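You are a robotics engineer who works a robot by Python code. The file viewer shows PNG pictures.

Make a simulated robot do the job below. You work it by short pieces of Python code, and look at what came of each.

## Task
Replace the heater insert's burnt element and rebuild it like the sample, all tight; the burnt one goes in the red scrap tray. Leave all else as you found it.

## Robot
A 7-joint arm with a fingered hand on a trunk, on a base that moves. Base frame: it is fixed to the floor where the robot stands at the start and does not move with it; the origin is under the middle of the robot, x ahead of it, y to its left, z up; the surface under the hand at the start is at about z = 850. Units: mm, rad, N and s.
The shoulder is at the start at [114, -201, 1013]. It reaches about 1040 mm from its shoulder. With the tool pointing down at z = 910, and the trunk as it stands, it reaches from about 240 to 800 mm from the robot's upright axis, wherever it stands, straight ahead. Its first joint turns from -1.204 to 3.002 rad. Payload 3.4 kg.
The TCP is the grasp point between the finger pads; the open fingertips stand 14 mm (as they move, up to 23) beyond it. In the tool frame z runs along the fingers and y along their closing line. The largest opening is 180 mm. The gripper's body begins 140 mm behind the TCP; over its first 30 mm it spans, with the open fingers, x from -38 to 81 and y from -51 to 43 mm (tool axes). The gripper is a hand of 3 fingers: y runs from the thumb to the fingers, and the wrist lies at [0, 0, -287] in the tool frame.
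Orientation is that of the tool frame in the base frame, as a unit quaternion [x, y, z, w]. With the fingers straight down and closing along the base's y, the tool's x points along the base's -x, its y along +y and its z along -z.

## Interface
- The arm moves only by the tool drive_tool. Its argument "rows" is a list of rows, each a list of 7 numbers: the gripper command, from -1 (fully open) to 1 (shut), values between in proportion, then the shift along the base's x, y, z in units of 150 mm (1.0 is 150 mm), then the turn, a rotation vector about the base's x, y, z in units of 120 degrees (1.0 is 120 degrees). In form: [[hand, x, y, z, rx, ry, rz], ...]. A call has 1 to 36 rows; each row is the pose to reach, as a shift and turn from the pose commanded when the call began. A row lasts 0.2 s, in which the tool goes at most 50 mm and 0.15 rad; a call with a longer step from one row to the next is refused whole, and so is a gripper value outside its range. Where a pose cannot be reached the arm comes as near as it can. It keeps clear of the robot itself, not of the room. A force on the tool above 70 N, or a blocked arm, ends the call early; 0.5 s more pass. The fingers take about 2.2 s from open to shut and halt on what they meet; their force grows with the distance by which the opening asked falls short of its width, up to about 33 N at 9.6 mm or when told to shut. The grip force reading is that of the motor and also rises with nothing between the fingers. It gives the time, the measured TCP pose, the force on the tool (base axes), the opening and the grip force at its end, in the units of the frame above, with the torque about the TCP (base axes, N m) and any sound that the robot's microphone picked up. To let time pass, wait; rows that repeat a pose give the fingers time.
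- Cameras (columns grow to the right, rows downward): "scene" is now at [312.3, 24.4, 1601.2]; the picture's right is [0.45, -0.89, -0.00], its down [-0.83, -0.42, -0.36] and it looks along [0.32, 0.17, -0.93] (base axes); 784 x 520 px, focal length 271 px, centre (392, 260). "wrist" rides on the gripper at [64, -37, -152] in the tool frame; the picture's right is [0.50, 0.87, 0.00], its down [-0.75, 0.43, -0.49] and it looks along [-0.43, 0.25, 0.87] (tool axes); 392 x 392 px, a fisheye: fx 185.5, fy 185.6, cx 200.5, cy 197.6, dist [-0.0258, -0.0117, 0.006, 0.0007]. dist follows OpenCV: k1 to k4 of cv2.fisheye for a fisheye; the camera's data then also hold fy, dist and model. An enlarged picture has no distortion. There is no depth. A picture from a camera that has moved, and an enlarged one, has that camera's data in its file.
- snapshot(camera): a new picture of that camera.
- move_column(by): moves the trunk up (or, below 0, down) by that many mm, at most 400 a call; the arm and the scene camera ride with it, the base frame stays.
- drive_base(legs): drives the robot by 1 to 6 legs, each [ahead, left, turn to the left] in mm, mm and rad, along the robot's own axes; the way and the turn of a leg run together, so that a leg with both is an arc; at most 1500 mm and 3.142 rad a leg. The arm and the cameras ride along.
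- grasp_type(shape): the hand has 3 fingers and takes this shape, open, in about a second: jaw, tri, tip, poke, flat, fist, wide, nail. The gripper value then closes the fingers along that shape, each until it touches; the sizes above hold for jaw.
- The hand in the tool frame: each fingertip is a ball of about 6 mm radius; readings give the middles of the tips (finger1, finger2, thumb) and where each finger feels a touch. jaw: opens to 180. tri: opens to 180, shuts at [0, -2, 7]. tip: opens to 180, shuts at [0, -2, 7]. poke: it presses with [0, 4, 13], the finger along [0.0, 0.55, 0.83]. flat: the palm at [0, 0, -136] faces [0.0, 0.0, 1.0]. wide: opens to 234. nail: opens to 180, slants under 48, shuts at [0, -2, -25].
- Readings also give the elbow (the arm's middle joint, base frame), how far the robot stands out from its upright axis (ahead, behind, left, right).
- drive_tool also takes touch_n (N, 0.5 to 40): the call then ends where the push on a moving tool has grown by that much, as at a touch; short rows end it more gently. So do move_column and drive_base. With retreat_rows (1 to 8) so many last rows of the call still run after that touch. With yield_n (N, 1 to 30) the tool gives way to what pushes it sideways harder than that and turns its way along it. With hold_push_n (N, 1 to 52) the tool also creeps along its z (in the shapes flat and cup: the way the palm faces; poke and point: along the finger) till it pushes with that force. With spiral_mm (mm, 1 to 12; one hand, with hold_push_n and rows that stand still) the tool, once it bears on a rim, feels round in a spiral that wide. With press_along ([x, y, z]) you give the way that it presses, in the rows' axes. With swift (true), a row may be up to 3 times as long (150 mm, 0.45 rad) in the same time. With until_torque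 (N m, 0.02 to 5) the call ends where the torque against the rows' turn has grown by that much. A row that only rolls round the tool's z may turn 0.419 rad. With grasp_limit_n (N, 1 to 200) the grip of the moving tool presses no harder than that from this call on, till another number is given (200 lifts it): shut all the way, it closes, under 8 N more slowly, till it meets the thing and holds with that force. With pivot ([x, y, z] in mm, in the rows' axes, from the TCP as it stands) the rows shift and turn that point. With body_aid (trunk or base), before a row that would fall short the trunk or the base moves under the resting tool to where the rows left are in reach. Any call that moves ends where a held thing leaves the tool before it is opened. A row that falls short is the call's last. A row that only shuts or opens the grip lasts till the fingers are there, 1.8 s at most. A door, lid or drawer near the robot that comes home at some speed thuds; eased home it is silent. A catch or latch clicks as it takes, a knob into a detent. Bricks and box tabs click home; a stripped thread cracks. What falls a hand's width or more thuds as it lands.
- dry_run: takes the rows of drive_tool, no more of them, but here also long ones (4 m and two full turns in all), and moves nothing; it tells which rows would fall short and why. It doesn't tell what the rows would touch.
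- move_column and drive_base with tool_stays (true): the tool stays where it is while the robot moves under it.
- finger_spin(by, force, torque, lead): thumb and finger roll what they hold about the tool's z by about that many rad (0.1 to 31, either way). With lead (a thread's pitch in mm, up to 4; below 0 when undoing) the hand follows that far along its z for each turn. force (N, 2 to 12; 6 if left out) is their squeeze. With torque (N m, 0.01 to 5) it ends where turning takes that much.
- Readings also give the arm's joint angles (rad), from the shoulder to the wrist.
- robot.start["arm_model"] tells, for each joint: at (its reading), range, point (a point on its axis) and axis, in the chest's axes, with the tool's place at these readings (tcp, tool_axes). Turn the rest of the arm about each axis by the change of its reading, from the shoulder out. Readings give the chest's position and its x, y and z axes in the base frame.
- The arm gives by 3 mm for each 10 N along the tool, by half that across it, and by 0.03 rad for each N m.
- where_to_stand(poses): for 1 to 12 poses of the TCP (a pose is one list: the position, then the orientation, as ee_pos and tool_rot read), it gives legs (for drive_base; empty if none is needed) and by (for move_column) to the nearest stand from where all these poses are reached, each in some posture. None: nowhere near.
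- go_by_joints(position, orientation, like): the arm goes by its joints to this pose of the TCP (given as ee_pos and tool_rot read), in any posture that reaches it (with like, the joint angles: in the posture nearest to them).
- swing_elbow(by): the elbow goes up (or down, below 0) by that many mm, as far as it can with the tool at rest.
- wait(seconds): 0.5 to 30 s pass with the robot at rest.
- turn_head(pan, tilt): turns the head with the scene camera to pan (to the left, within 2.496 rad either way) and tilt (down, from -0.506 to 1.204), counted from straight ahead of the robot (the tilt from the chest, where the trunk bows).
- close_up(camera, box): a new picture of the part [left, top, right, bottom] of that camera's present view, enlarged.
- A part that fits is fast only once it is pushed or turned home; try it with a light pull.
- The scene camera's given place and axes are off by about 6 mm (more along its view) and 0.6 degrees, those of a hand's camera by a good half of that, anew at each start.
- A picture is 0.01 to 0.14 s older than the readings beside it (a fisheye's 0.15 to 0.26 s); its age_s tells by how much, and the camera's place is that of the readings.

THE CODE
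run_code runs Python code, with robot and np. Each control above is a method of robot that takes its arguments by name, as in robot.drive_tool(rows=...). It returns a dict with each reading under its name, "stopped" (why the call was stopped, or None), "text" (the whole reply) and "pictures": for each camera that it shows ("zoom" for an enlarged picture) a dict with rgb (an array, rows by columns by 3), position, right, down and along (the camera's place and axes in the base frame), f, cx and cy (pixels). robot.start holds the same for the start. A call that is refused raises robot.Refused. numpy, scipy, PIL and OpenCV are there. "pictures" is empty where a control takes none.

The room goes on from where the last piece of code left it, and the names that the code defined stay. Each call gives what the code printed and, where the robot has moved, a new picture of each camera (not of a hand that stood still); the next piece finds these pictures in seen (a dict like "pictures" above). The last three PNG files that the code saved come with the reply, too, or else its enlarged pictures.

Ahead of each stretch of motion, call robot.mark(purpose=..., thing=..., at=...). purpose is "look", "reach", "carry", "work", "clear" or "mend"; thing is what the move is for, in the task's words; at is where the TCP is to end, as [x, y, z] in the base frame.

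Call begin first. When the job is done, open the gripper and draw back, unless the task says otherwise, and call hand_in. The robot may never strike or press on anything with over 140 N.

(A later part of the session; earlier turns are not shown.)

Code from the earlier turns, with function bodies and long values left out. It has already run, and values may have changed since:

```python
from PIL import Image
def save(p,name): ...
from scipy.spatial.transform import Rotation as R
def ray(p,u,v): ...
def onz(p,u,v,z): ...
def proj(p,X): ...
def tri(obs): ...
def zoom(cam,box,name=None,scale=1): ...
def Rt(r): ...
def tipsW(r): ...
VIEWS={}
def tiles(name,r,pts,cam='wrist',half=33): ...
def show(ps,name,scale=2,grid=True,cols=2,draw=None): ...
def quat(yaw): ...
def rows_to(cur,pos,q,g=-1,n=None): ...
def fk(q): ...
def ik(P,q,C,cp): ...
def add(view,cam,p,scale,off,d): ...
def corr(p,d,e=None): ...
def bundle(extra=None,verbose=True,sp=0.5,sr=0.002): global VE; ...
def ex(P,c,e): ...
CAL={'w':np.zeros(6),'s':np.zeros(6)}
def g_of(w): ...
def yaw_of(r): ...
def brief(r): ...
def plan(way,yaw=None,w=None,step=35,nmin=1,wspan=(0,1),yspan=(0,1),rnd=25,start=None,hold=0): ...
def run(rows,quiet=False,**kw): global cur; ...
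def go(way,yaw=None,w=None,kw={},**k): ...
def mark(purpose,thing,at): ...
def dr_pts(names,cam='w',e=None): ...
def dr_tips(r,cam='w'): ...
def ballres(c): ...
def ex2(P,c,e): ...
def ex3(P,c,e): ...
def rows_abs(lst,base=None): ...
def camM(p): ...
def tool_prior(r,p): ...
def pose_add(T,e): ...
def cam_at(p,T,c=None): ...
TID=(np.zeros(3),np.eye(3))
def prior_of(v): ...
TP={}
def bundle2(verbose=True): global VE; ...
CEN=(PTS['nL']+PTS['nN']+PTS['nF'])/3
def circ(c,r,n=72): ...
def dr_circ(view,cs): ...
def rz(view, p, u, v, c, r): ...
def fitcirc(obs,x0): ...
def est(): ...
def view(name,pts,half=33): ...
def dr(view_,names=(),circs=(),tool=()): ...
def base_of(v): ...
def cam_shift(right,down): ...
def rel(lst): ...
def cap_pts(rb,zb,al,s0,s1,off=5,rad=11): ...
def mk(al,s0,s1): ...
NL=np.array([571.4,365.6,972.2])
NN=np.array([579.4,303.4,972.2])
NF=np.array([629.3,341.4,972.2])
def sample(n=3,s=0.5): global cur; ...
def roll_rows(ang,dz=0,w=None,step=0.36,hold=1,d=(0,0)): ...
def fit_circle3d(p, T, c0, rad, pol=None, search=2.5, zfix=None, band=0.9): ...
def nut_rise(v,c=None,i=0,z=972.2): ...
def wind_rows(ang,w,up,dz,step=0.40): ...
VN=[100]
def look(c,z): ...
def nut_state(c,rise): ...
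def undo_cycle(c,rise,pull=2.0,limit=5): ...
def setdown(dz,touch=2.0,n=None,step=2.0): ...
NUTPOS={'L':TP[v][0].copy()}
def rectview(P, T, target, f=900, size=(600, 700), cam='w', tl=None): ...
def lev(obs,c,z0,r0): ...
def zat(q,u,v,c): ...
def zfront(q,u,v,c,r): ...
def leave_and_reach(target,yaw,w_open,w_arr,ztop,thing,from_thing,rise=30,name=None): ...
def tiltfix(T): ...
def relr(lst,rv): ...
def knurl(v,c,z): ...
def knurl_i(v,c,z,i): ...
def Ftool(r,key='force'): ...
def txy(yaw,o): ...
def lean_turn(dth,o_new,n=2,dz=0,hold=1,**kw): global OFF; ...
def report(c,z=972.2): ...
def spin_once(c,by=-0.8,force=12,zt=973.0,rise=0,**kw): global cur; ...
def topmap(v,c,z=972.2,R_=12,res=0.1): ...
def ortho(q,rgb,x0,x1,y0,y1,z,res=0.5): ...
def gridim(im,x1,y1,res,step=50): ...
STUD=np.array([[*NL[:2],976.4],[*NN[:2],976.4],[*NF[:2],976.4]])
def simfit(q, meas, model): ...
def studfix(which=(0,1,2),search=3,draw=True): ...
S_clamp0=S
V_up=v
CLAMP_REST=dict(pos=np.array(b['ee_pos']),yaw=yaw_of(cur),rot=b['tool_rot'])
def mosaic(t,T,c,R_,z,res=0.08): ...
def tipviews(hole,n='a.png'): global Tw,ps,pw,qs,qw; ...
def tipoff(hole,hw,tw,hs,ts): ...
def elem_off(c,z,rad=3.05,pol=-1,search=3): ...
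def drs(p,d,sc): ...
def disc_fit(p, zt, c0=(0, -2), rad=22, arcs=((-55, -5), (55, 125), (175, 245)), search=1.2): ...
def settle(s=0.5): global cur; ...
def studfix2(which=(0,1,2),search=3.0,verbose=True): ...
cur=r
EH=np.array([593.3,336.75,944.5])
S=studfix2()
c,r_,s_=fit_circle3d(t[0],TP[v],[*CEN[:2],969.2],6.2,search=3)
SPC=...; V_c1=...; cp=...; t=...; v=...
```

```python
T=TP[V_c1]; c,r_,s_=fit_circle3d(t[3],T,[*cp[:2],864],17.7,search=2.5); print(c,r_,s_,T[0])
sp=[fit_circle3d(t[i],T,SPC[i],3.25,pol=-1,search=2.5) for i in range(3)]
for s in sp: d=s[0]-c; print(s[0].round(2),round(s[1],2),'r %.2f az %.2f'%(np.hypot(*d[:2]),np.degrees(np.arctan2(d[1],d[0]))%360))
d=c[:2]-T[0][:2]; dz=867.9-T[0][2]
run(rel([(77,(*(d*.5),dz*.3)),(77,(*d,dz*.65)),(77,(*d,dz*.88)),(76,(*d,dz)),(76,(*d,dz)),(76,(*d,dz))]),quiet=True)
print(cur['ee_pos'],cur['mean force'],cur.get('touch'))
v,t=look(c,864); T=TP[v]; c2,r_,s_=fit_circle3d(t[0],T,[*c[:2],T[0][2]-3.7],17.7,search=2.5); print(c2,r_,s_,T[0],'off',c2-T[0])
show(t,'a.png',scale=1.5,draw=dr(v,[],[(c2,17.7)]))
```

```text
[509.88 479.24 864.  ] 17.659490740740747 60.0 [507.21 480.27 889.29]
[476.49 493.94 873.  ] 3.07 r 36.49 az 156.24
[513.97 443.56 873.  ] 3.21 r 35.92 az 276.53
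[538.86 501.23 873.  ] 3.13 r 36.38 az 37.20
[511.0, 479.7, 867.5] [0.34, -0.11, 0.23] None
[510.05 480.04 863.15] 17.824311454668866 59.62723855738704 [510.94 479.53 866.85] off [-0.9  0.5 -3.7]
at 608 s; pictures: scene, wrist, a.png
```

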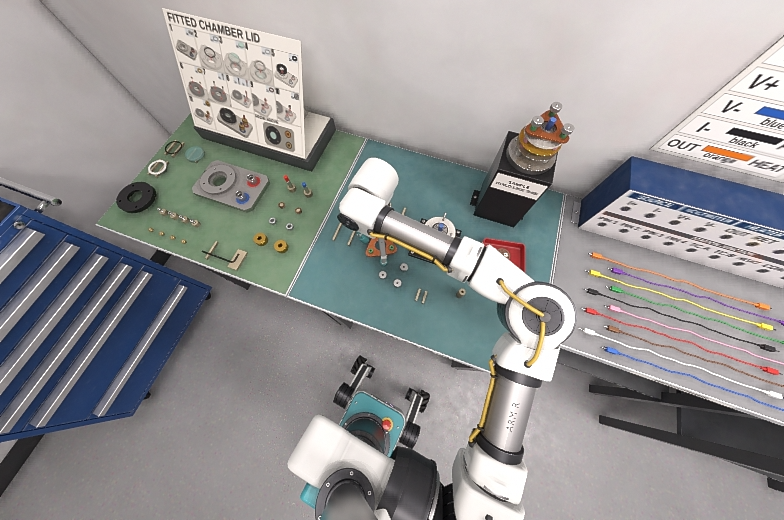

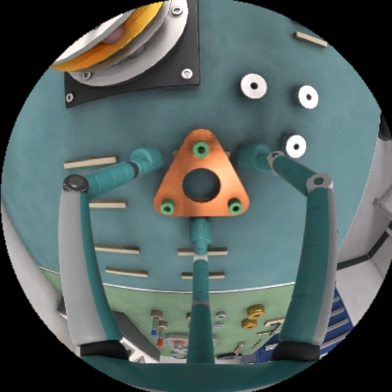

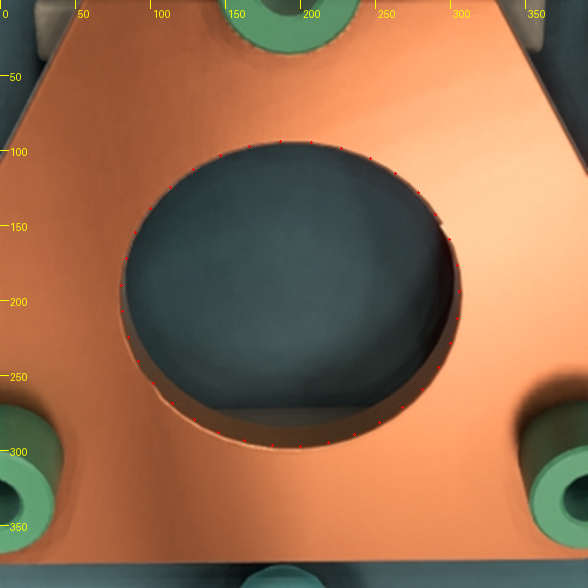

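```python
c0,r0,s0=fit_circle3d(VIEWS[V_up]['tiles'][3],TID,[0,0,3.6],17.7,search=2); c1,r1,s1=fit_circle3d(t[0],TID,[0,0,3.6],17.7,search=2.5); print(c0,r0,c1,r1)
dz=float(np.clip(155.6*(r1/r0-1),-1,1))+0.2; print('dz',dz)
d=(-0.7,0.4,dz)
run(rel([(68,d),(55,d),(55,d),(55,d)]),grasp_limit_n=5)
mark('carry','orange clamp plate with the green spacers',[*CEN[:2],953])
run(rel([(None,(0,0,z)) for z in (1,3,7,12,12,12,12)]),grasp_limit_n=6)
def clamp_in_tool():
    VN[0]+=1; v='w%d'%VN[0]; T=tool_prior(cur,robot.snapshot(camera='wrist')['pictures']['wrist'])
    loc=[np.array([36*np.cos(a),36*np.sin(a),-5.4]) for a in np.radians([90,330,210])]+[np.array([0,0,3.6])]
    t=view(v,[T[0]+T[1]@x for x in loc]); c,r_,s_=fit_circle3d(t[3],TID,loc[3],17.7,search=2.5); print('centre',c.round(2),'r %.2f'%r_); out=[]
    for i in range(3):
        s=fit_circle3d(t[i],TID,loc[i],3.2,pol=-1,search=2.5); s2=fit_circle3d(t[i],TID,s[0],6.4,search=.5); d=s[0]-c; out.append(s[0])
        print('  spacer',s[0].round(2),'r %.2f'%s[1],'outer',s2[0][:2].round(2),'%.2f'%s2[1],'R %.2f az %.2f'%(np.hypot(*d[:2]),np.degrees(np.arctan2(d[1],d[0]))%360))
    return c,np.array(out),t,v
c,sp,t,v=clamp_in_tool()
show(t,'a.png',scale=1.2,cols=4,draw=dr(v,[],[],[(c,17.7)]+[(s,3.2) for s in sp]))
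```

```text
[ 0.78 -0.27  3.6 ] 17.66258978602618 [-0.18  0.96  3.6 ] 17.75530180622095
dz 1.016753970797594
t 609.7 pos [510.3, 479.4, 866.0] yaw 66.8 tilt [-2.8  0.6] F [0.4, 0.2, 0.5] T [-0.03, -0.02, 0.02] w 62.2 gf 4.9 stop None
    mean force: [0.52, 0.24, 0.12]
    fingertips: [[33.6, 18.6, 7.2], [-32.6, 19.3, 7.4], [-0.1, -36.6, 6.9]]
    touch: [[28.2, 16.5, 6.4], [-29.4, 16.9, 7.8], [0.5, -31.7, 6.8]]
    joints allow a turn about the tool's z of: [4.712, -1.745]
t 611.2 pos [510.0, 479.7, 879.6] yaw 66.8 tilt [-2.8  0.6] F [-1.0, -0.1, -2.1] T [-0.04, 0.01, -0.02] w 61.5 gf 5.5 stop None
    mean force: [-0.53, 0.04, -1.42]
    fingertips: [[33.6, 18.6, 7.2], [-32.6, 19.3, 7.4], [-0.1, -36.6, 6.9]]
    touch: [[27.9, 16.3, 6.8], [-29.5, 17.2, 7.0], [0.0, -31.3, 7.2]]
    joints allow a turn about the tool's z of: [4.712, -1.745]
centre [ 0.27 -0.33  3.6 ] r 17.62
  spacer [ 0.02 36.09 -5.4 ] r 3.08 outer [-0.16 36.18] 6.51 R 36.42 az 90.40
  spacer [ 31.47 -18.13  -5.4 ] r 3.19 outer [ 31.29 -18.18] 6.48 R 35.92 az 330.29
  spacer [-31.24 -18.33  -5.4 ] r 3.12 outer [-31.36 -18.27] 6.51 R 36.29 az 209.74
at 611 s; pictures: scene, wrist, a.png
```

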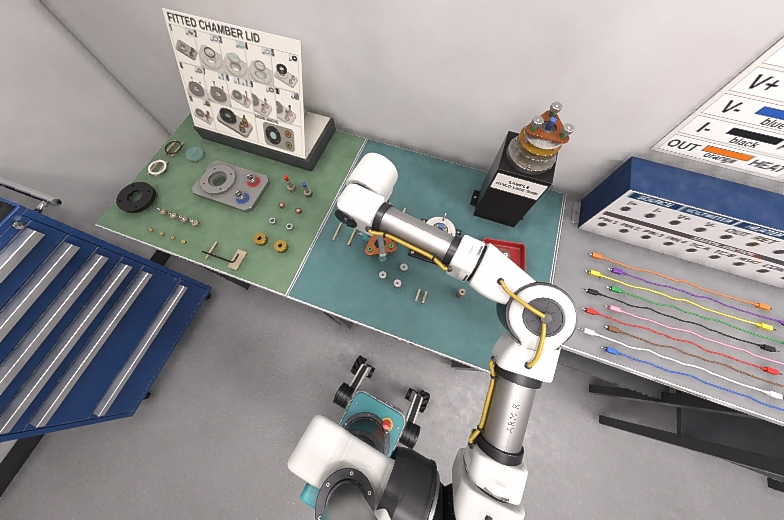

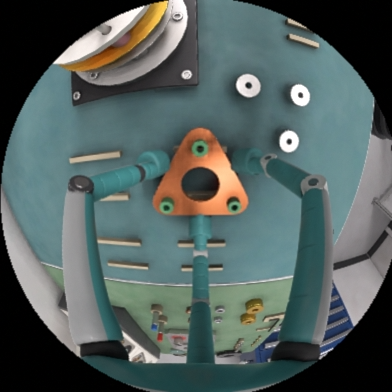

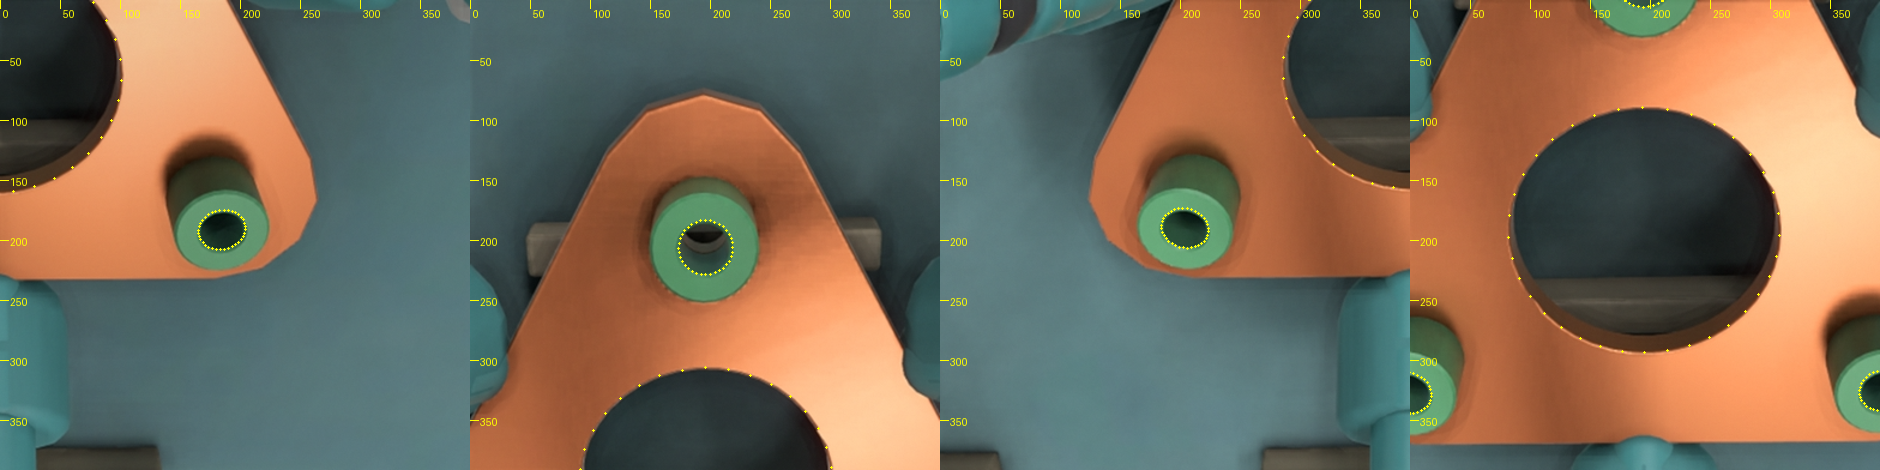

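```python
b=est(); p=np.array(b['ee_pos']); CT=np.array([0.2,-0.2,0])
tg=np.array(CEN[:2])-(R.from_quat(quat(np.radians(37.5))).as_matrix()@CT)[:2]
rows=plan([[*p[:2],1010],[*tg,1014],[*tg,992]],np.radians(37.5),None,step=20,rnd=40,hold=3,start=b,yspan=(.15,.85)); print(len(rows)); run(rows)
c,sp,t,v=clamp_in_tool()
def probe_fix():
    v,t=look(CEN,969.2); T=TP[v]; cc,r_,s_=fit_circle3d(t[0],T,[*CEN[:2],969.2],6.2,search=2.5); print('probe top',cc.round(2),'r %.2f s %.0f'%(r_,s_),'tool',T[0].round(2),'yaw %.2f'%np.degrees(np.arctan2(-T[1][1,0],-T[1][0,0])),'tilt',(T[1][:2,2]*1000).round(1)); return cc,T,t,v
cc,T,t1,v1=probe_fix()
zs=zoom('scene',[421,208,461,244]); q=corr(zs,CAL['s'])
show(t1+[t[1]],'a.png',scale=2,draw=dr(v1,[cc],[(cc,6.2)])); show([zs],'b.png',scale=1.5)
```

```text
23
t 615.9 pos [593.8, 336.0, 990.6] yaw 37.6 tilt [-0.6 -4.4] F [0.3, -0.7, -1.5] T [0.0, 0.03, -0.02] w 62.2 gf 5.9 stop None
    mean force: [-0.03, 0.07, -2.14]
    fingertips: [[33.6, 18.6, 7.2], [-33.1, 19.0, 6.6], [0.1, -36.7, 7.3]]
    touch: [[28.2, 16.8, 7.5], [-28.7, 17.0, 6.7], [0.5, -32.1, 7.0]]
    joints allow a turn about the tool's z of: [4.363, -2.094]
centre [0.1  0.27 3.6 ] r 17.63
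  spacer [-0.1  36.62 -5.4 ] r 3.11 outer [-0.23 36.55] 6.43 R 36.34 az 90.32
  spacer [ 31.29 -17.48  -5.4 ] r 3.27 outer [ 31.11 -17.39] 6.51 R 35.89 az 330.36
  spacer [-31.47 -17.8   -5.4 ] r 3.11 outer [-31.63 -17.79] 6.54 R 36.38 az 209.79
probe top [593.28 336.17 969.2 ] r 6.43 s 34 tool [593.79 336.09 990.89] yaw 37.58 tilt [-1.3 -2.5]
at 616 s; pictures: scene, wrist, a.png, b.png
```

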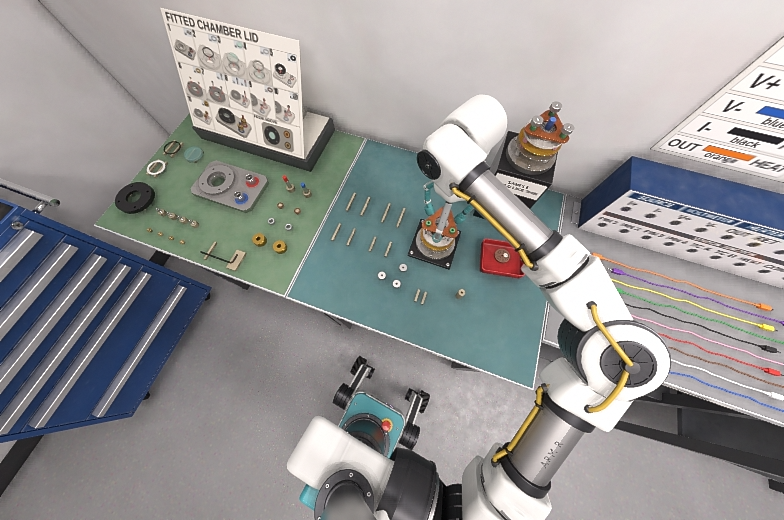

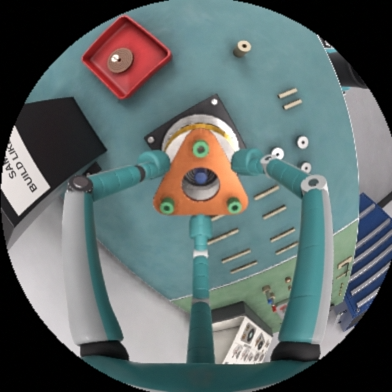

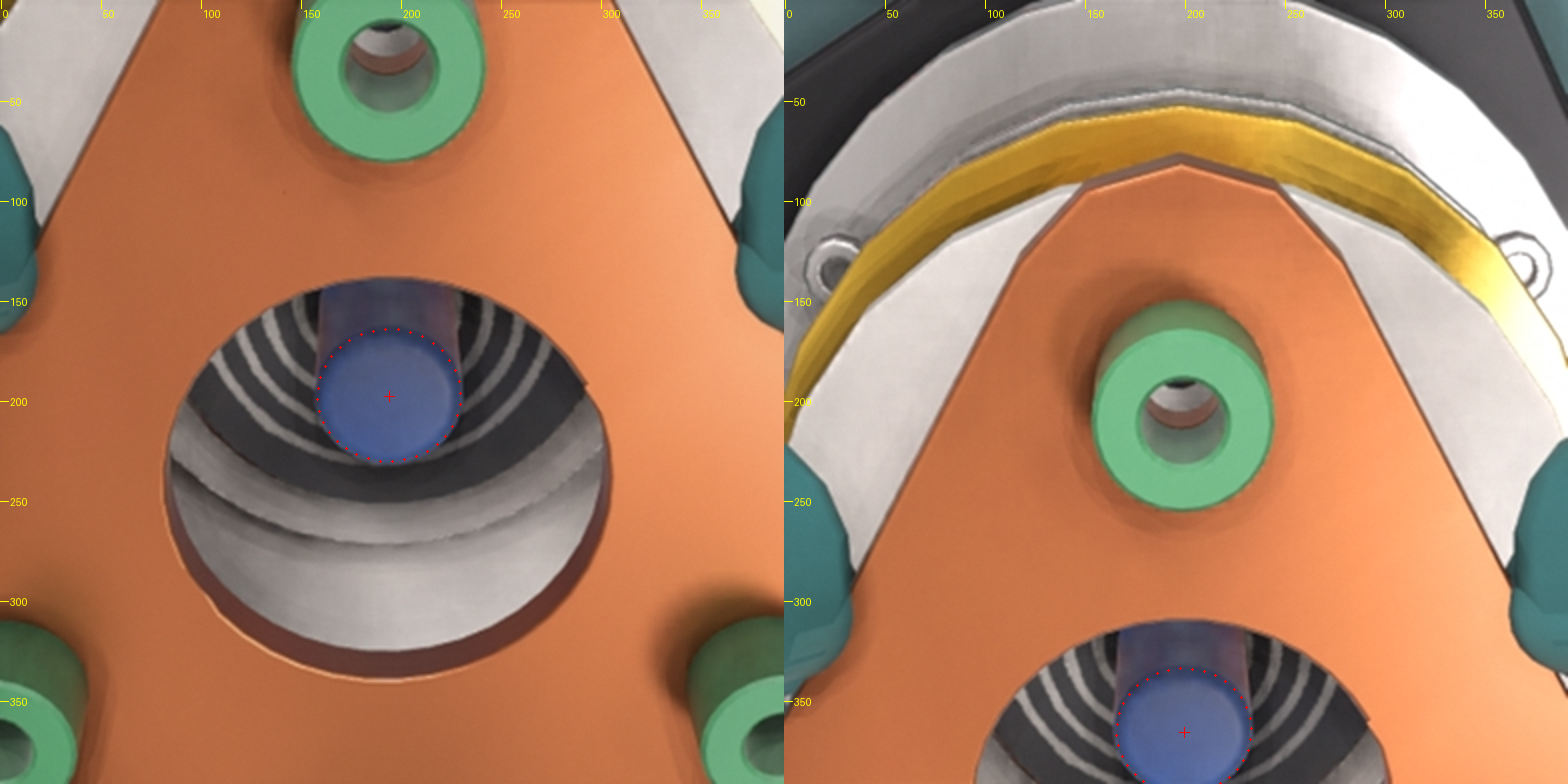

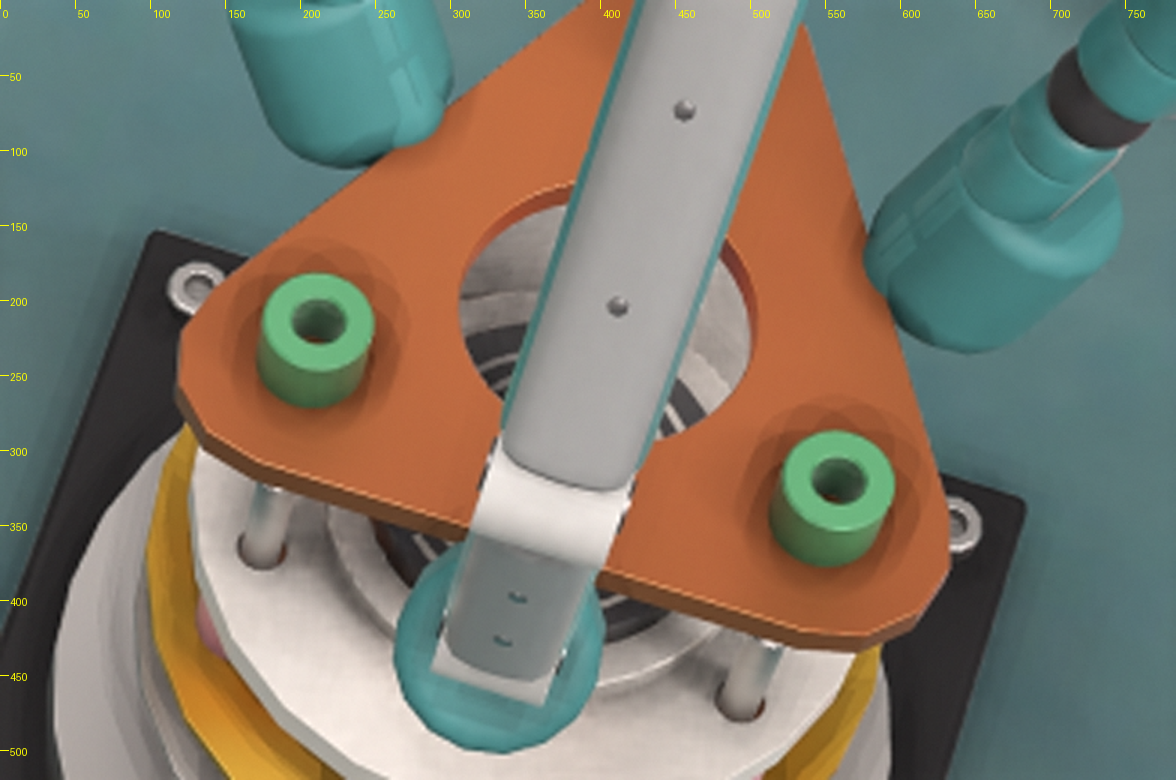

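```python
run(rel([(None,(-0.2,-0.1,-z)) for z in (1.5,3,4.5,6,7.5,9,10.5,12,13.5,15,17,19,21,21,21)]),touch_n=3)
c,sp,t,v=clamp_in_tool()
show(t,'a.png',scale=1.2,cols=4)
```

```text
t 619.1 pos [594.8, 336.0, 970.2] yaw 37.6 tilt [-0.6 -4.4] F [0.2, 0.1, -1.1] T [-0.02, 0.0, -0.01] w 62.2 gf 5.9 stop None
    mean force: [0.28, 0.23, -1.96]
    fingertips: [[33.6, 18.6, 7.2], [-31.3, 18.2, 7.5], [0.1, -36.7, 7.3]]
    touch: [[28.4, 16.9, 6.8], [-29.5, 16.2, 7.2], [0.0, -31.7, 6.8]]
    joints allow a turn about the tool's z of: [4.363, -2.094]
centre [0.2  0.06 3.6 ] r 17.64
  spacer [-0.1  36.53 -5.4 ] r 3.21 outer [-0.22 36.32] 6.46 R 36.47 az 90.46
  spacer [ 31.08 -18.01  -5.4 ] r 3.13 outer [ 30.91 -17.69] 6.54 R 35.78 az 329.66
  spacer [-31.28 -17.68  -5.4 ] r 3.11 outer [-31.46 -17.82] 6.51 R 36.13 az 209.41
at 619 s; pictures: scene, wrist, a.png
```

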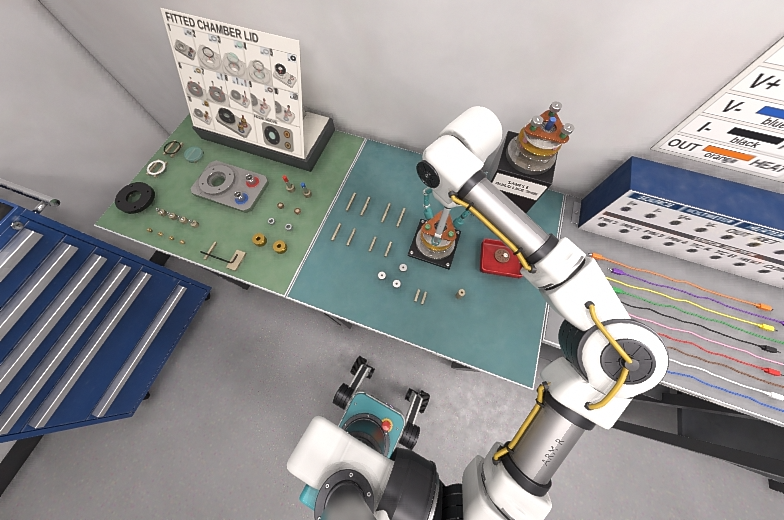

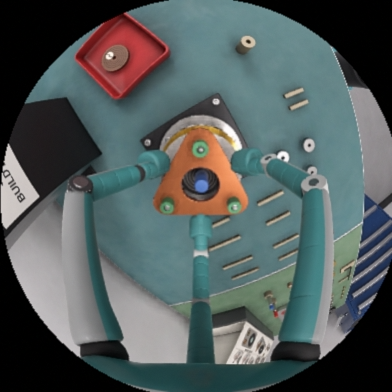

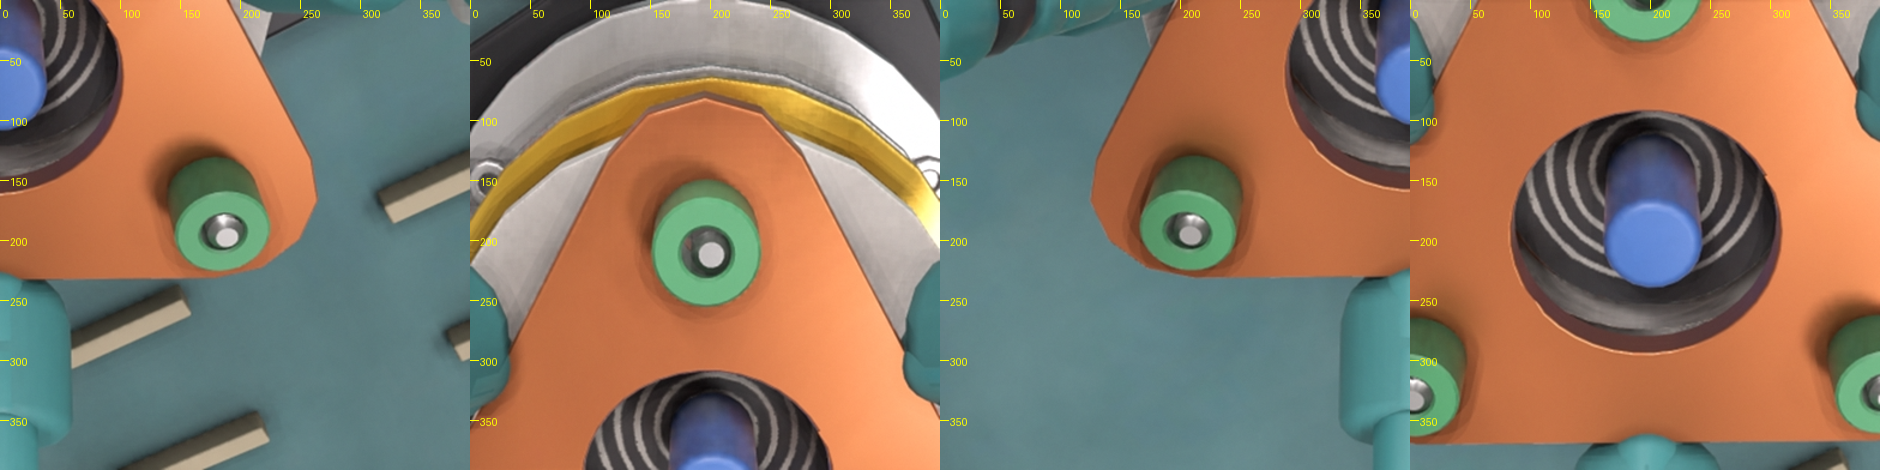

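```python
run(rel([(None,(-0.4,0.2,-z)) for z in (3,7,11,13.5,15,16.5,18,19.5,21,22.5)]),touch_n=5)
settle(); print(cur['ee_pos'],cur['mean force'],cur.get('touch'))
S=studfix2(); v=S['v']; t=view(v+'b',[np.array([*c_[:2],958]) for c_ in (NL,NN,NF,CEN)]); TP[v+'b']=(S['pos'],TP[v+'b'][1]); Tm=TP[v+'b']
c,r_,s_=fit_circle3d(t[3],Tm,[*CEN[:2],949.5],17.7,search=2.5); print('clamp hole',c,r_)
for i,c_ in enumerate((NL,NN,NF)): print(fit_circle3d(t[i],Tm,[*c_[:2],958.5],6.45,search=1.5)[0]-[*c_[:2],0])
show(t,'a.png',scale=1.2,cols=4,draw=dr(v+'b',[],[(np.array([*c_[:2],958.5]),6.45) for c_ in (NL,NN,NF)]+[(np.array([*CEN[:2],949.5]),17.7),(np.array([*CEN[:2],969.2]),6.2)]))
```

```text
t 621.6 pos [594.2, 336.2, 953.1] yaw 37.4 tilt [-3.1 -3.2] F [-0.2, -0.9, -0.2] T [0.05, 0.0, -0.02] w 62.5 gf 6.8 stop stopped in row 10: the force on the tool changed by as much as was asked; the commanded pose now lies on the row's line, as far along as the tool got
    fingertips: [[33.6, 18.6, 7.2], [-31.3, 18.2, 7.5], [0.1, -36.7, 7.3]]
    touch: [[28.6, 16.5, 7.2], [-29.6, 16.5, 6.8], [-0.2, -32.0, 7.3]]
    joints allow a turn about the tool's z of: [4.363, -2.094]
    stopped in row 10: the force on the tool changed by as much as was asked; the commanded pose now lies on the row's line, as far along as the tool got
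[594.2, 336.2, 953.1] [-0.09, -0.18, 0.32] [[28.0, 17.7, 7.0], [-29.8, 17.2, 6.8], [-0.2, -31.6, 7.4]]
  tool at [593.02 336.48 953.05] rel CEN [-0.33 -0.27] dyaw 0.18 score 78 prior [594.  337.  953.3]
clamp hole [592.89 336.26 949.5 ] 17.68431692617567
[ -0.37  -0.09 958.5 ]
[ -0.11  -0.21 958.5 ]
[ -0.22  -0.02 958.5 ]
at 622 s; pictures: scene, wrist, a.png
```

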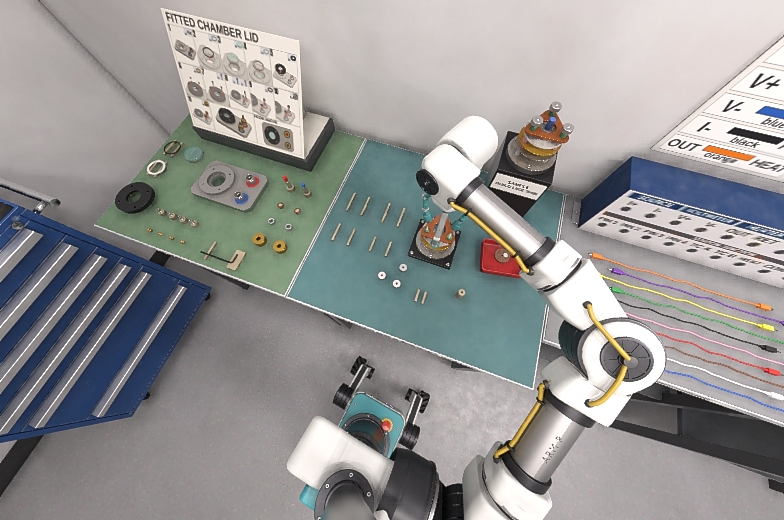

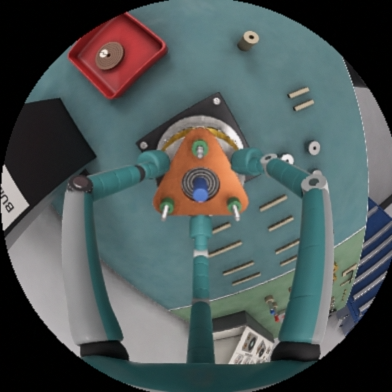

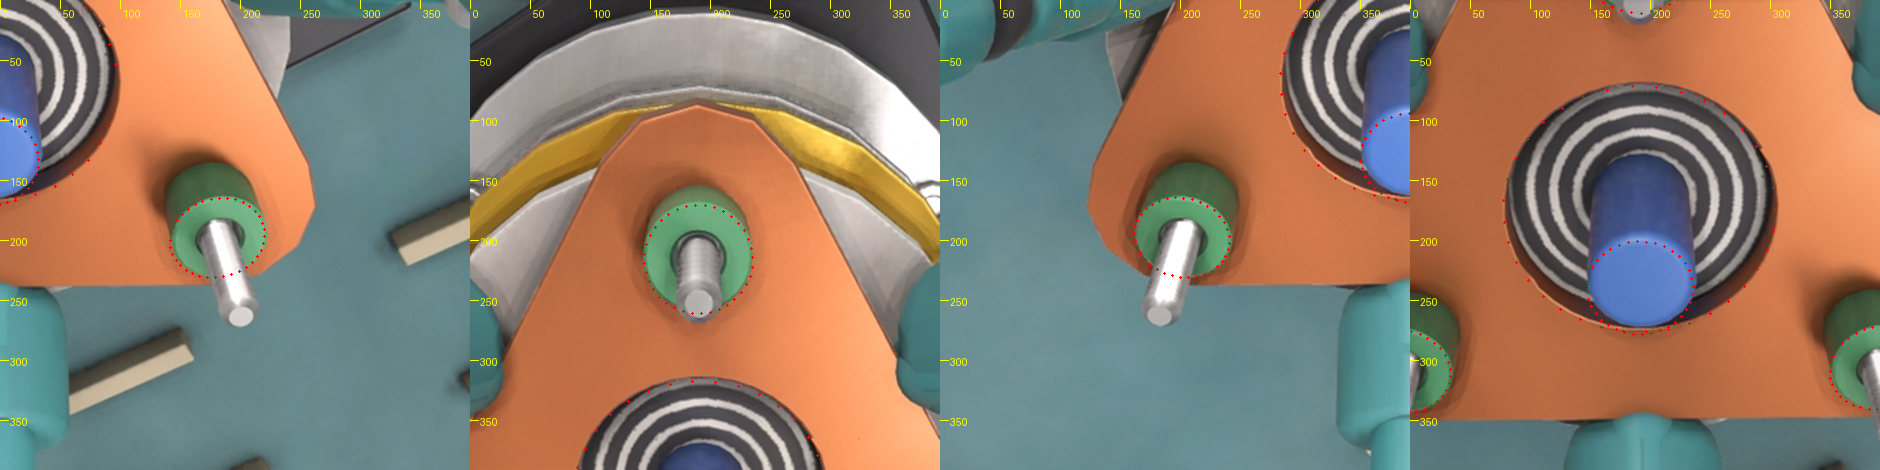

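```python
v0=S_clamp0['v']+'b'; T0=(S_clamp0['pos'],TP[v0][1]); p0=VIEWS[v0]['tiles'][0]
print('before',fit_circle3d(p0,T0,[*CEN[:2],969.2],6.2,search=2.5)); print('now   ',fit_circle3d(t[3],Tm,[*CEN[:2],969.2],6.2,search=2.5))
a,_,_=mosaic(VIEWS[v0]['tiles'],T0,CEN,22,960,res=0.07); b,_,_=mosaic(t,Tm,CEN,22,960,res=0.07)
Image.fromarray(np.hstack([a,b])).save('a.png')
```

```text
before (array([592.97, 336.02, 969.2 ]), np.float64(6.288467232884543), np.float64(52.66683293723398))
now    (array([592.77, 336.1 , 969.2 ]), np.float64(6.285340220168754), np.float64(50.81415643065468))
at 622 s; pictures: a.png
```

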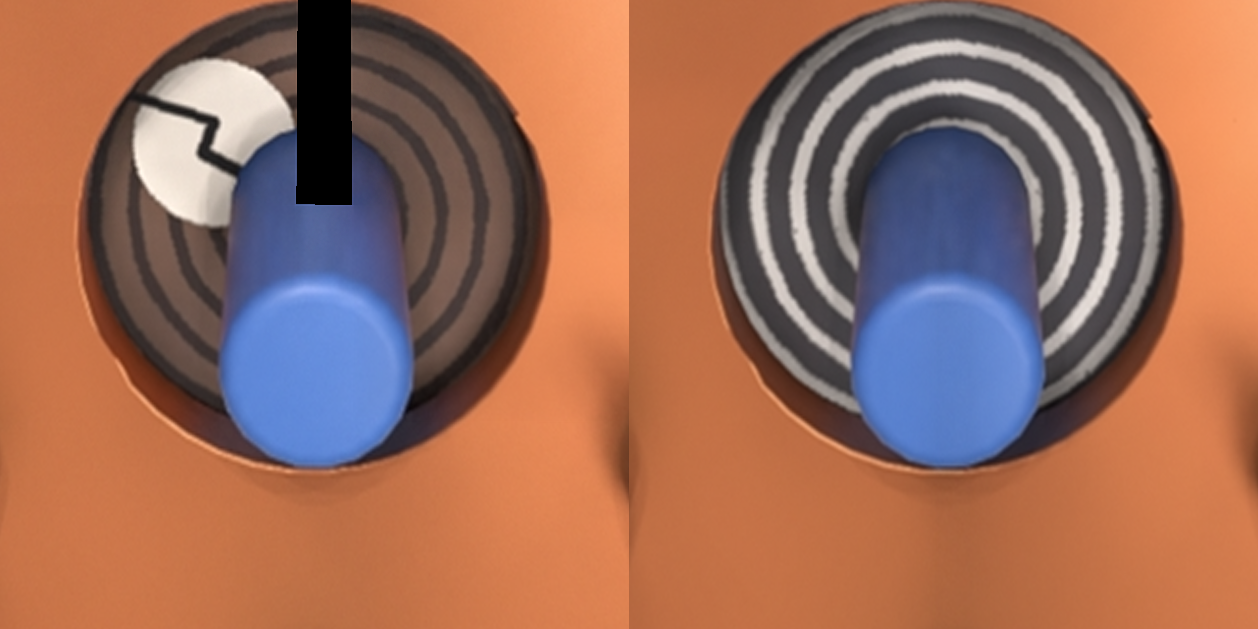

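```python
def reach_nut(key,from_thing,w_open,yaw=100,zt=1010):
    b=est(); p=np.array(b['ee_pos']); n=NUTPOS[key]
    mark('clear',from_thing,p+[0,0,45]); run(rel([(w_open,(0,0,0))]),quiet=True)
    mark('reach','nut '+key,[*n[:2],866])
    rows=plan([[*p[:2],zt],[*n[:2],zt-10],[*n[:2],877]],np.radians(yaw),34,rnd=30,wspan=(.25,.75),yspan=(.14,.92),start=b,hold=3); print(len(rows)); 
    run(rows)
    return nut_on_mat(n)
def nut_on_mat(n,z=864.5):
    v,t=look(n,z); T=TP[v]; c,r_,s_=fit_circle3d(t[0],T,[*n[:2],z],10.8,search=3.5)
    zt=T[0][2]+152-(T[0][2]+152-z)*10.8/r_
    print('nut top',c.round(2),'r %.2f'%r_,'z by size %.1f'%zt,'tool',T[0].round(1)); return c,T,t,v
c,T,t,v=reach_nut('L','orange clamp plate',75)
show(t,'a.png',scale=1.5,draw=dr(v,[c],[(c,10.8)]))
```

```text
17
t 626.7 pos [477.5, 385.0, 876.8] yaw 100.1 tilt [1.3 1.5] F [-0.4, -1.3, -0.2] T [0.0, 0.01, 0.01] w 33.7 gf 0.2 stop None
    mean force: [-0.05, 0.04, -0.39]
    fingertips: [[19.8, 12.4, 6.9], [-19.8, 12.3, 7.4], [0.2, -23.4, 6.8]]
    joints allow a turn about the tool's z of: [5.236, -1.396]
nut top [478.56 386.5  864.5 ] r 10.80 z by size 864.5 tool [477.7 385.7 876.5]
at 627 s; pictures: scene, wrist, a.png
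```

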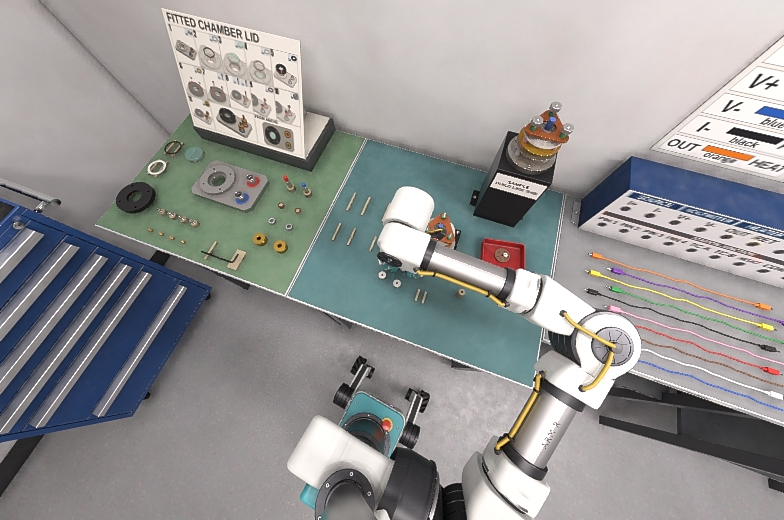

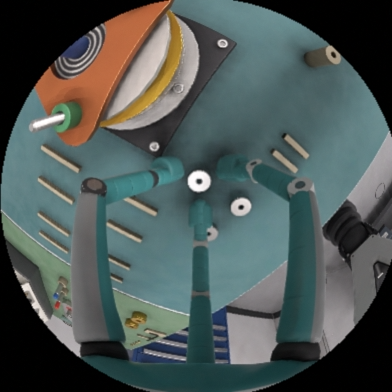

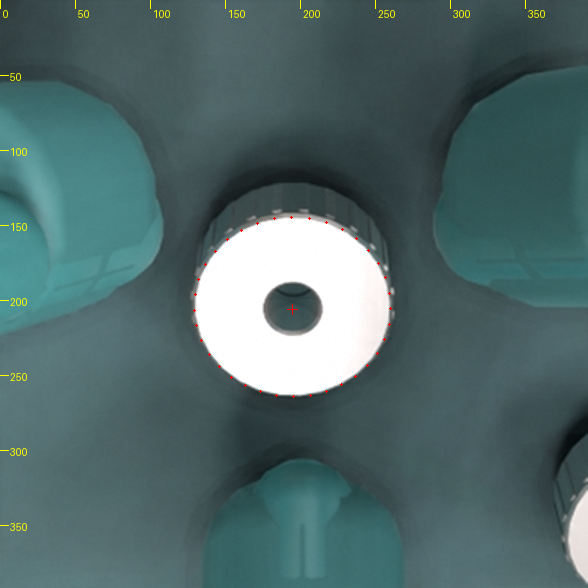

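```python
def pick_nut(c,T,key,stud):
    d=np.r_[c[:2]-T[0][:2],865.3-T[0][2]]
    rows=rel([(33,d*.45),(31,d*.85),(28,d),(25,d),(13,d+[0,0,.2]),(13,d+[0,0,.4]),(13,d+[0,0,.6]),(13,d+[0,0,.6]),(13,d+[0,0,.6])])
    run(rows,grasp_limit_n=5)
    mark('carry','nut '+key,[*stud[:2],979])
    run(rel([(None,(0,0,z)) for z in (1.5,5,11,16,16)]),quiet=True)
    return nut_in_tool()
def nut_in_tool(z0=1.2):
    VN[0]+=1; v='w%d'%VN[0]; T=tool_prior(cur,robot.snapshot(camera='wrist')['pictures']['wrist']); t=view(v,[T[0]+T[1]@np.array([0,0,z0+6])])
    c,r_,s_=fit_circle3d(t[0],TID,[0,0,z0],10.8,search=3); zt=(152+z0)*10.8/r_-152
    c2=np.array([64,-37,-152])+(c-np.array([64,-37,-152]))*(zt+152)/(z0+152)
    print('nut in tool',c.round(2),'r %.2f'%r_,'-> by size',c2.round(2),'gf',cur['gripper_force'],'w',cur['width'],'touch',cur.get('touch')); return c,c2,t,v
c,c2,t,v=pick_nut(c,T,'L',NL)
show(t,'a.png',scale=1.5,draw=dr(v,[],[],[(c,10.8)]))
```

```text
t 629.3 pos [480.3, 386.9, 865.9] yaw 100.1 tilt [2.6 3.1] F [-0.5, 0.3, 0.5] T [-0.02, 0.0, 0.03] w 17.4 gf 5.0 stop None
    mean force: [0.47, 0.24, 0.23]
    fingertips: [[13.0, 7.2, 7.1], [-12.4, 8.0, 7.1], [0.2, -13.8, 7.1]]
    touch: [[9.2, 6.1, 6.7], [-10.5, 4.8, 6.6], [-0.5, -10.0, 6.3]]
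    joints allow a turn about the tool's z of: [5.236, -1.396]
nut in tool [-0.75  1.    1.2 ] r 10.80 -> by size [-0.75  1.    1.2 ] gf 5.0 w 17.3 touch [[9.6, 7.2, 6.8], [-10.0, 5.4, 7.7], [-1.4, -9.1, 7.1]]
at 631 s; pictures: scene, wrist, a.png
```

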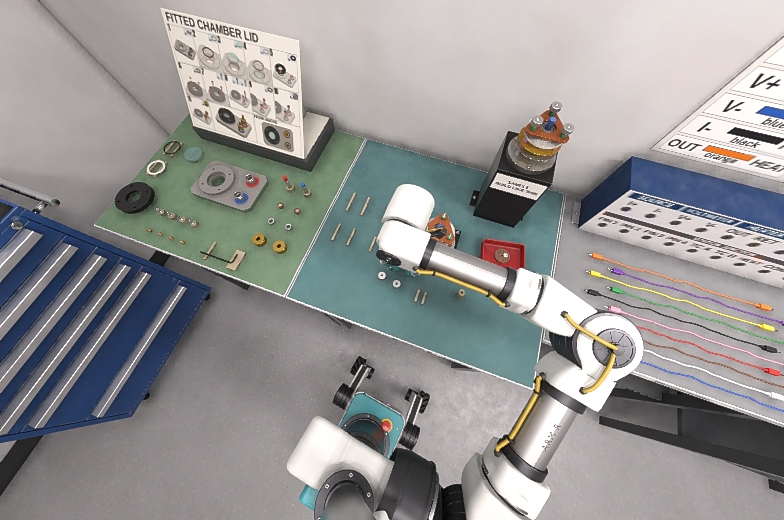

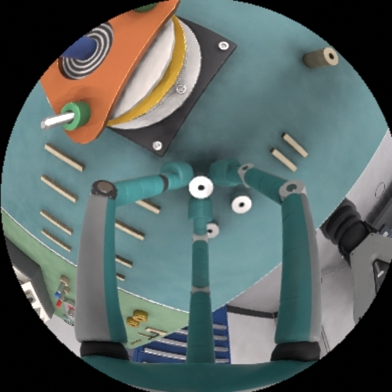

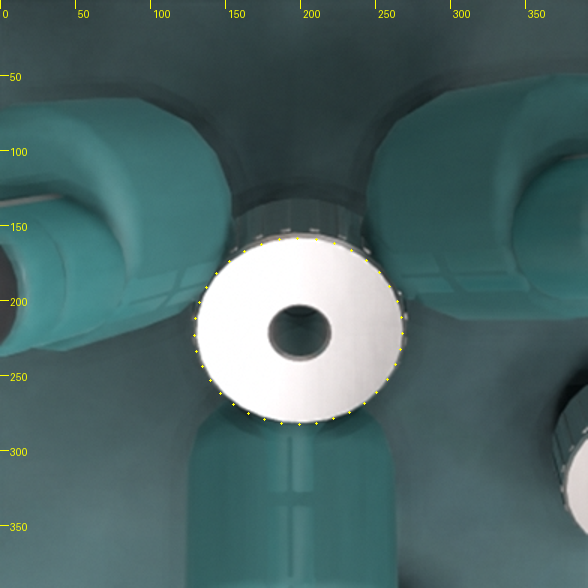

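```python
def carry_nut(stud,nt,yaw=145):
    b=est(); p=np.array(b['ee_pos']); tg=np.array(stud[:2])-(R.from_quat(quat(np.radians(yaw))).as_matrix()@np.array([*nt[:2],0]))[:2]
    rows=plan([[*p[:2],1012],[*tg,1018],[*tg,995.5]],np.radians(yaw),None,step=28,rnd=35,hold=3,start=b,yspan=(.1,.85)); print(len(rows)); run(rows)
NT=np.array([-0.5,0.85,0.7])
carry_nut(NL,NT)
S=studfix2(which=(1,2)); c,c2,t,v=nut_in_tool(0.7)
print('nut bottom rel stud',S['pos']+S['T'][1]@np.array([*c[:2],14.4])-STUD[0])
TP[S['v']]=(S['pos'],S['T'][1]); zs=zoom('scene',[419,214,449,238])
show(S['t']+t,'a.png',scale=1.5,cols=3,draw=dr(S['v'],[],[(s_,1.45) for s_ in STUD],[(c,10.8)])); show([zs],'b.png',scale=1.2)
```

```text
15
t 633.7 pos [572.2, 364.5, 996.5] yaw 145.3 tilt [ 8.2 -0.5] F [0.2, -0.6, -0.4] T [0.02, 0.01, -0.01] w 17.1 gf 4.9 stop None
    mean force: [0.22, 0.05, -0.56]
    fingertips: [[12.6, 7.7, 7.2], [-12.4, 8.0, 7.1], [-0.4, -13.8, 6.6]]
    touch: [[9.3, 7.8, 6.8], [-10.8, 4.7, 7.9], [-1.0, -8.8, 6.5]]
    joints allow a turn about the tool's z of: [6.283, -0.175]
  tool at [572.33 365.87 996.76] rel CEN [-21.02  29.13] dyaw -0.09 score 59 prior [572.7 365.6 996.4]
nut in tool [-0.28  0.77  0.7 ] r 10.55 -> by size [-1.81  1.66  4.32] gf 4.9 w 17.1 touch [[9.3, 7.8, 6.8], [-10.8, 4.7, 7.9], [-1.0, -8.8, 6.5]]
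nut bottom rel stud [ 0.33 -0.18  5.95]
at 634 s; pictures: scene, wrist, a.png, b.png
```

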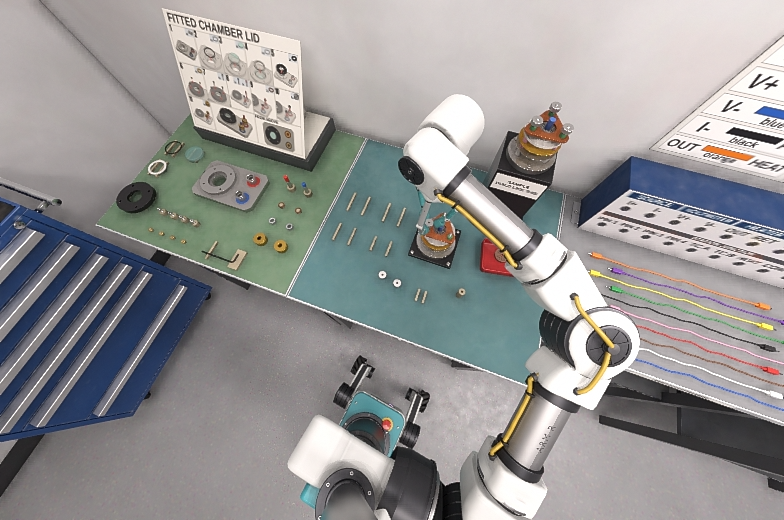

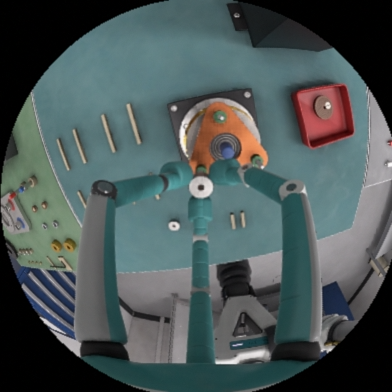

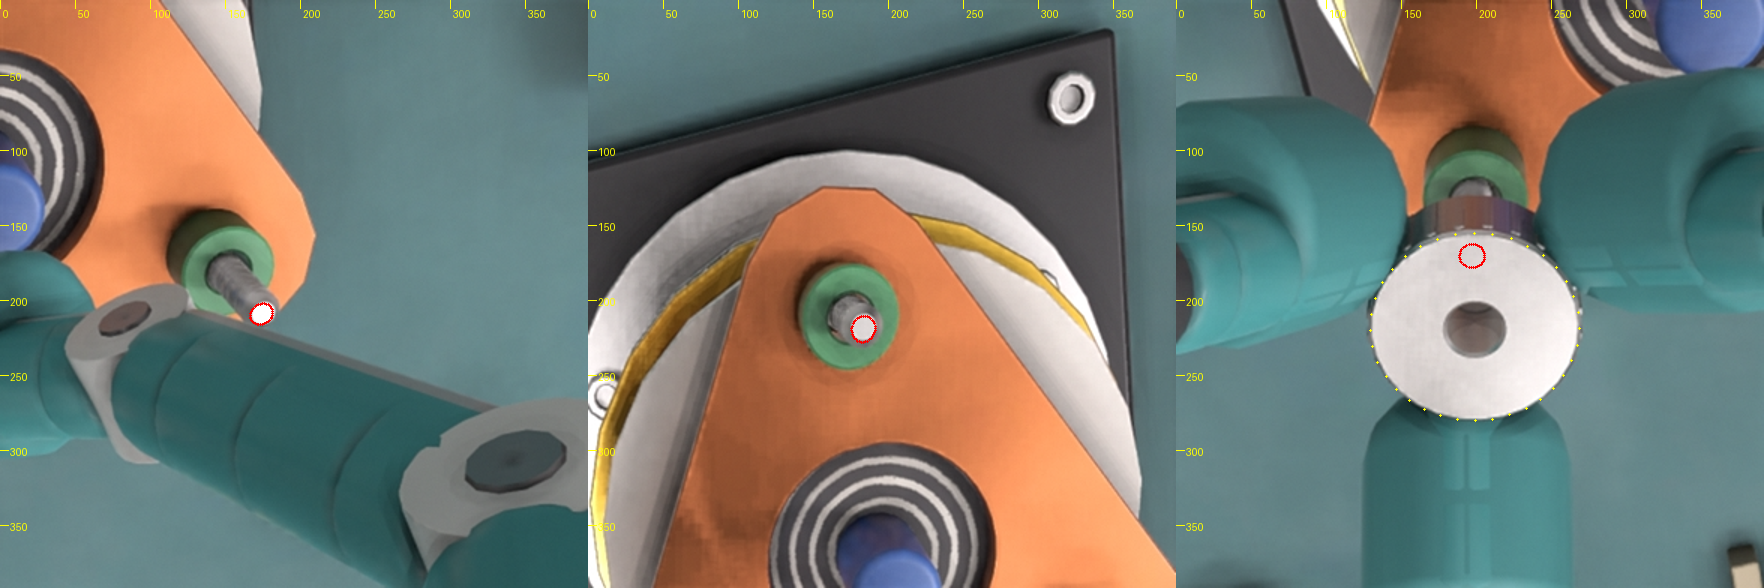

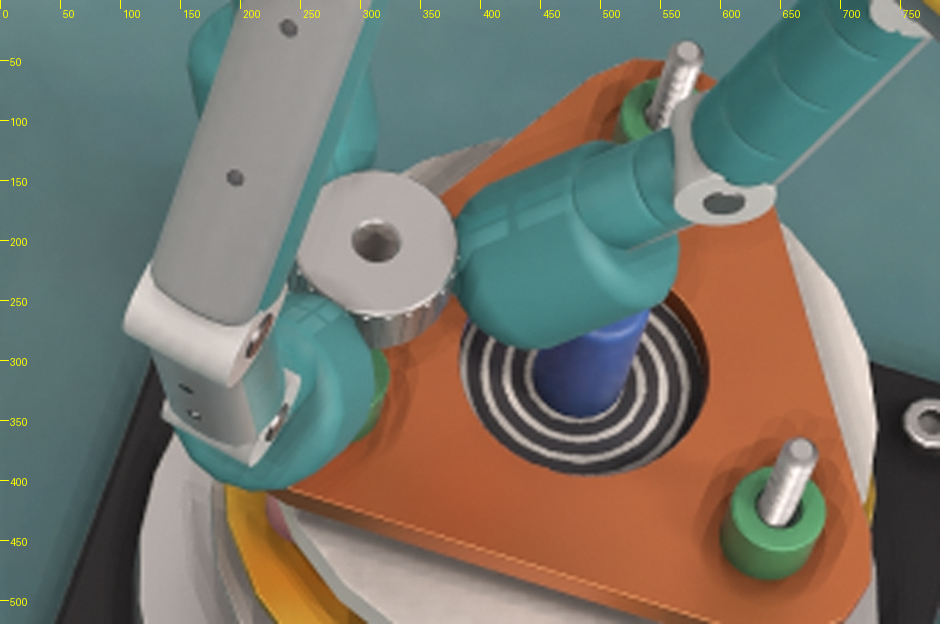

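```python
run(rel([(None,(-0.3,0.15,-z)) for z in (2,4,5.5,7,8.5,10.5,13,15.5,17.5,19,20.5,22,23.5,25)]),touch_n=2.5)
settle(); print(cur['ee_pos'],cur['mean force'])
m,t=nut_state(NL,4); print(m)
show(t,'a.png',scale=1.5)
```

```text
t 636.7 pos [572.5, 365.2, 977.9] yaw 145.3 tilt [6.3 0.1] F [0.7, 1.2, -1.6] T [0.03, -0.04, 0.0] w 17.2 gf 5.3 stop stopped in row 12: the force on the tool changed by as much as was asked; the commanded pose now lies on the row's line, as far along as the tool got
    fingertips: [[12.6, 7.7, 7.2], [-12.8, 6.5, 7.7], [-0.4, -13.8, 6.6]]
    touch: [[8.6, 6.7, 7.1], [-9.7, 5.1, 6.9], [-0.7, -9.9, 7.1]]
    joints allow a turn about the tool's z of: [6.283, -0.175]
    stopped in row 12: the force on the tool changed by as much as was asked; the commanded pose now lies on the row's line, as far along as the tool got
[572.5, 365.2, 978.0] [1.69, 1.44, -0.47]
{'rise': np.float64(3.49), 'side': np.float64(-0.02), 'r1': np.float64(10.63), 'r2': np.float64(1.4), 'tip': array([570.93, 365.61]), 'off': array([-0.88, -0.05]), 'z': np.float64(977.7222734529397), 'v': 'w273'}
at 637 s; pictures: scene, wrist, a.png
```

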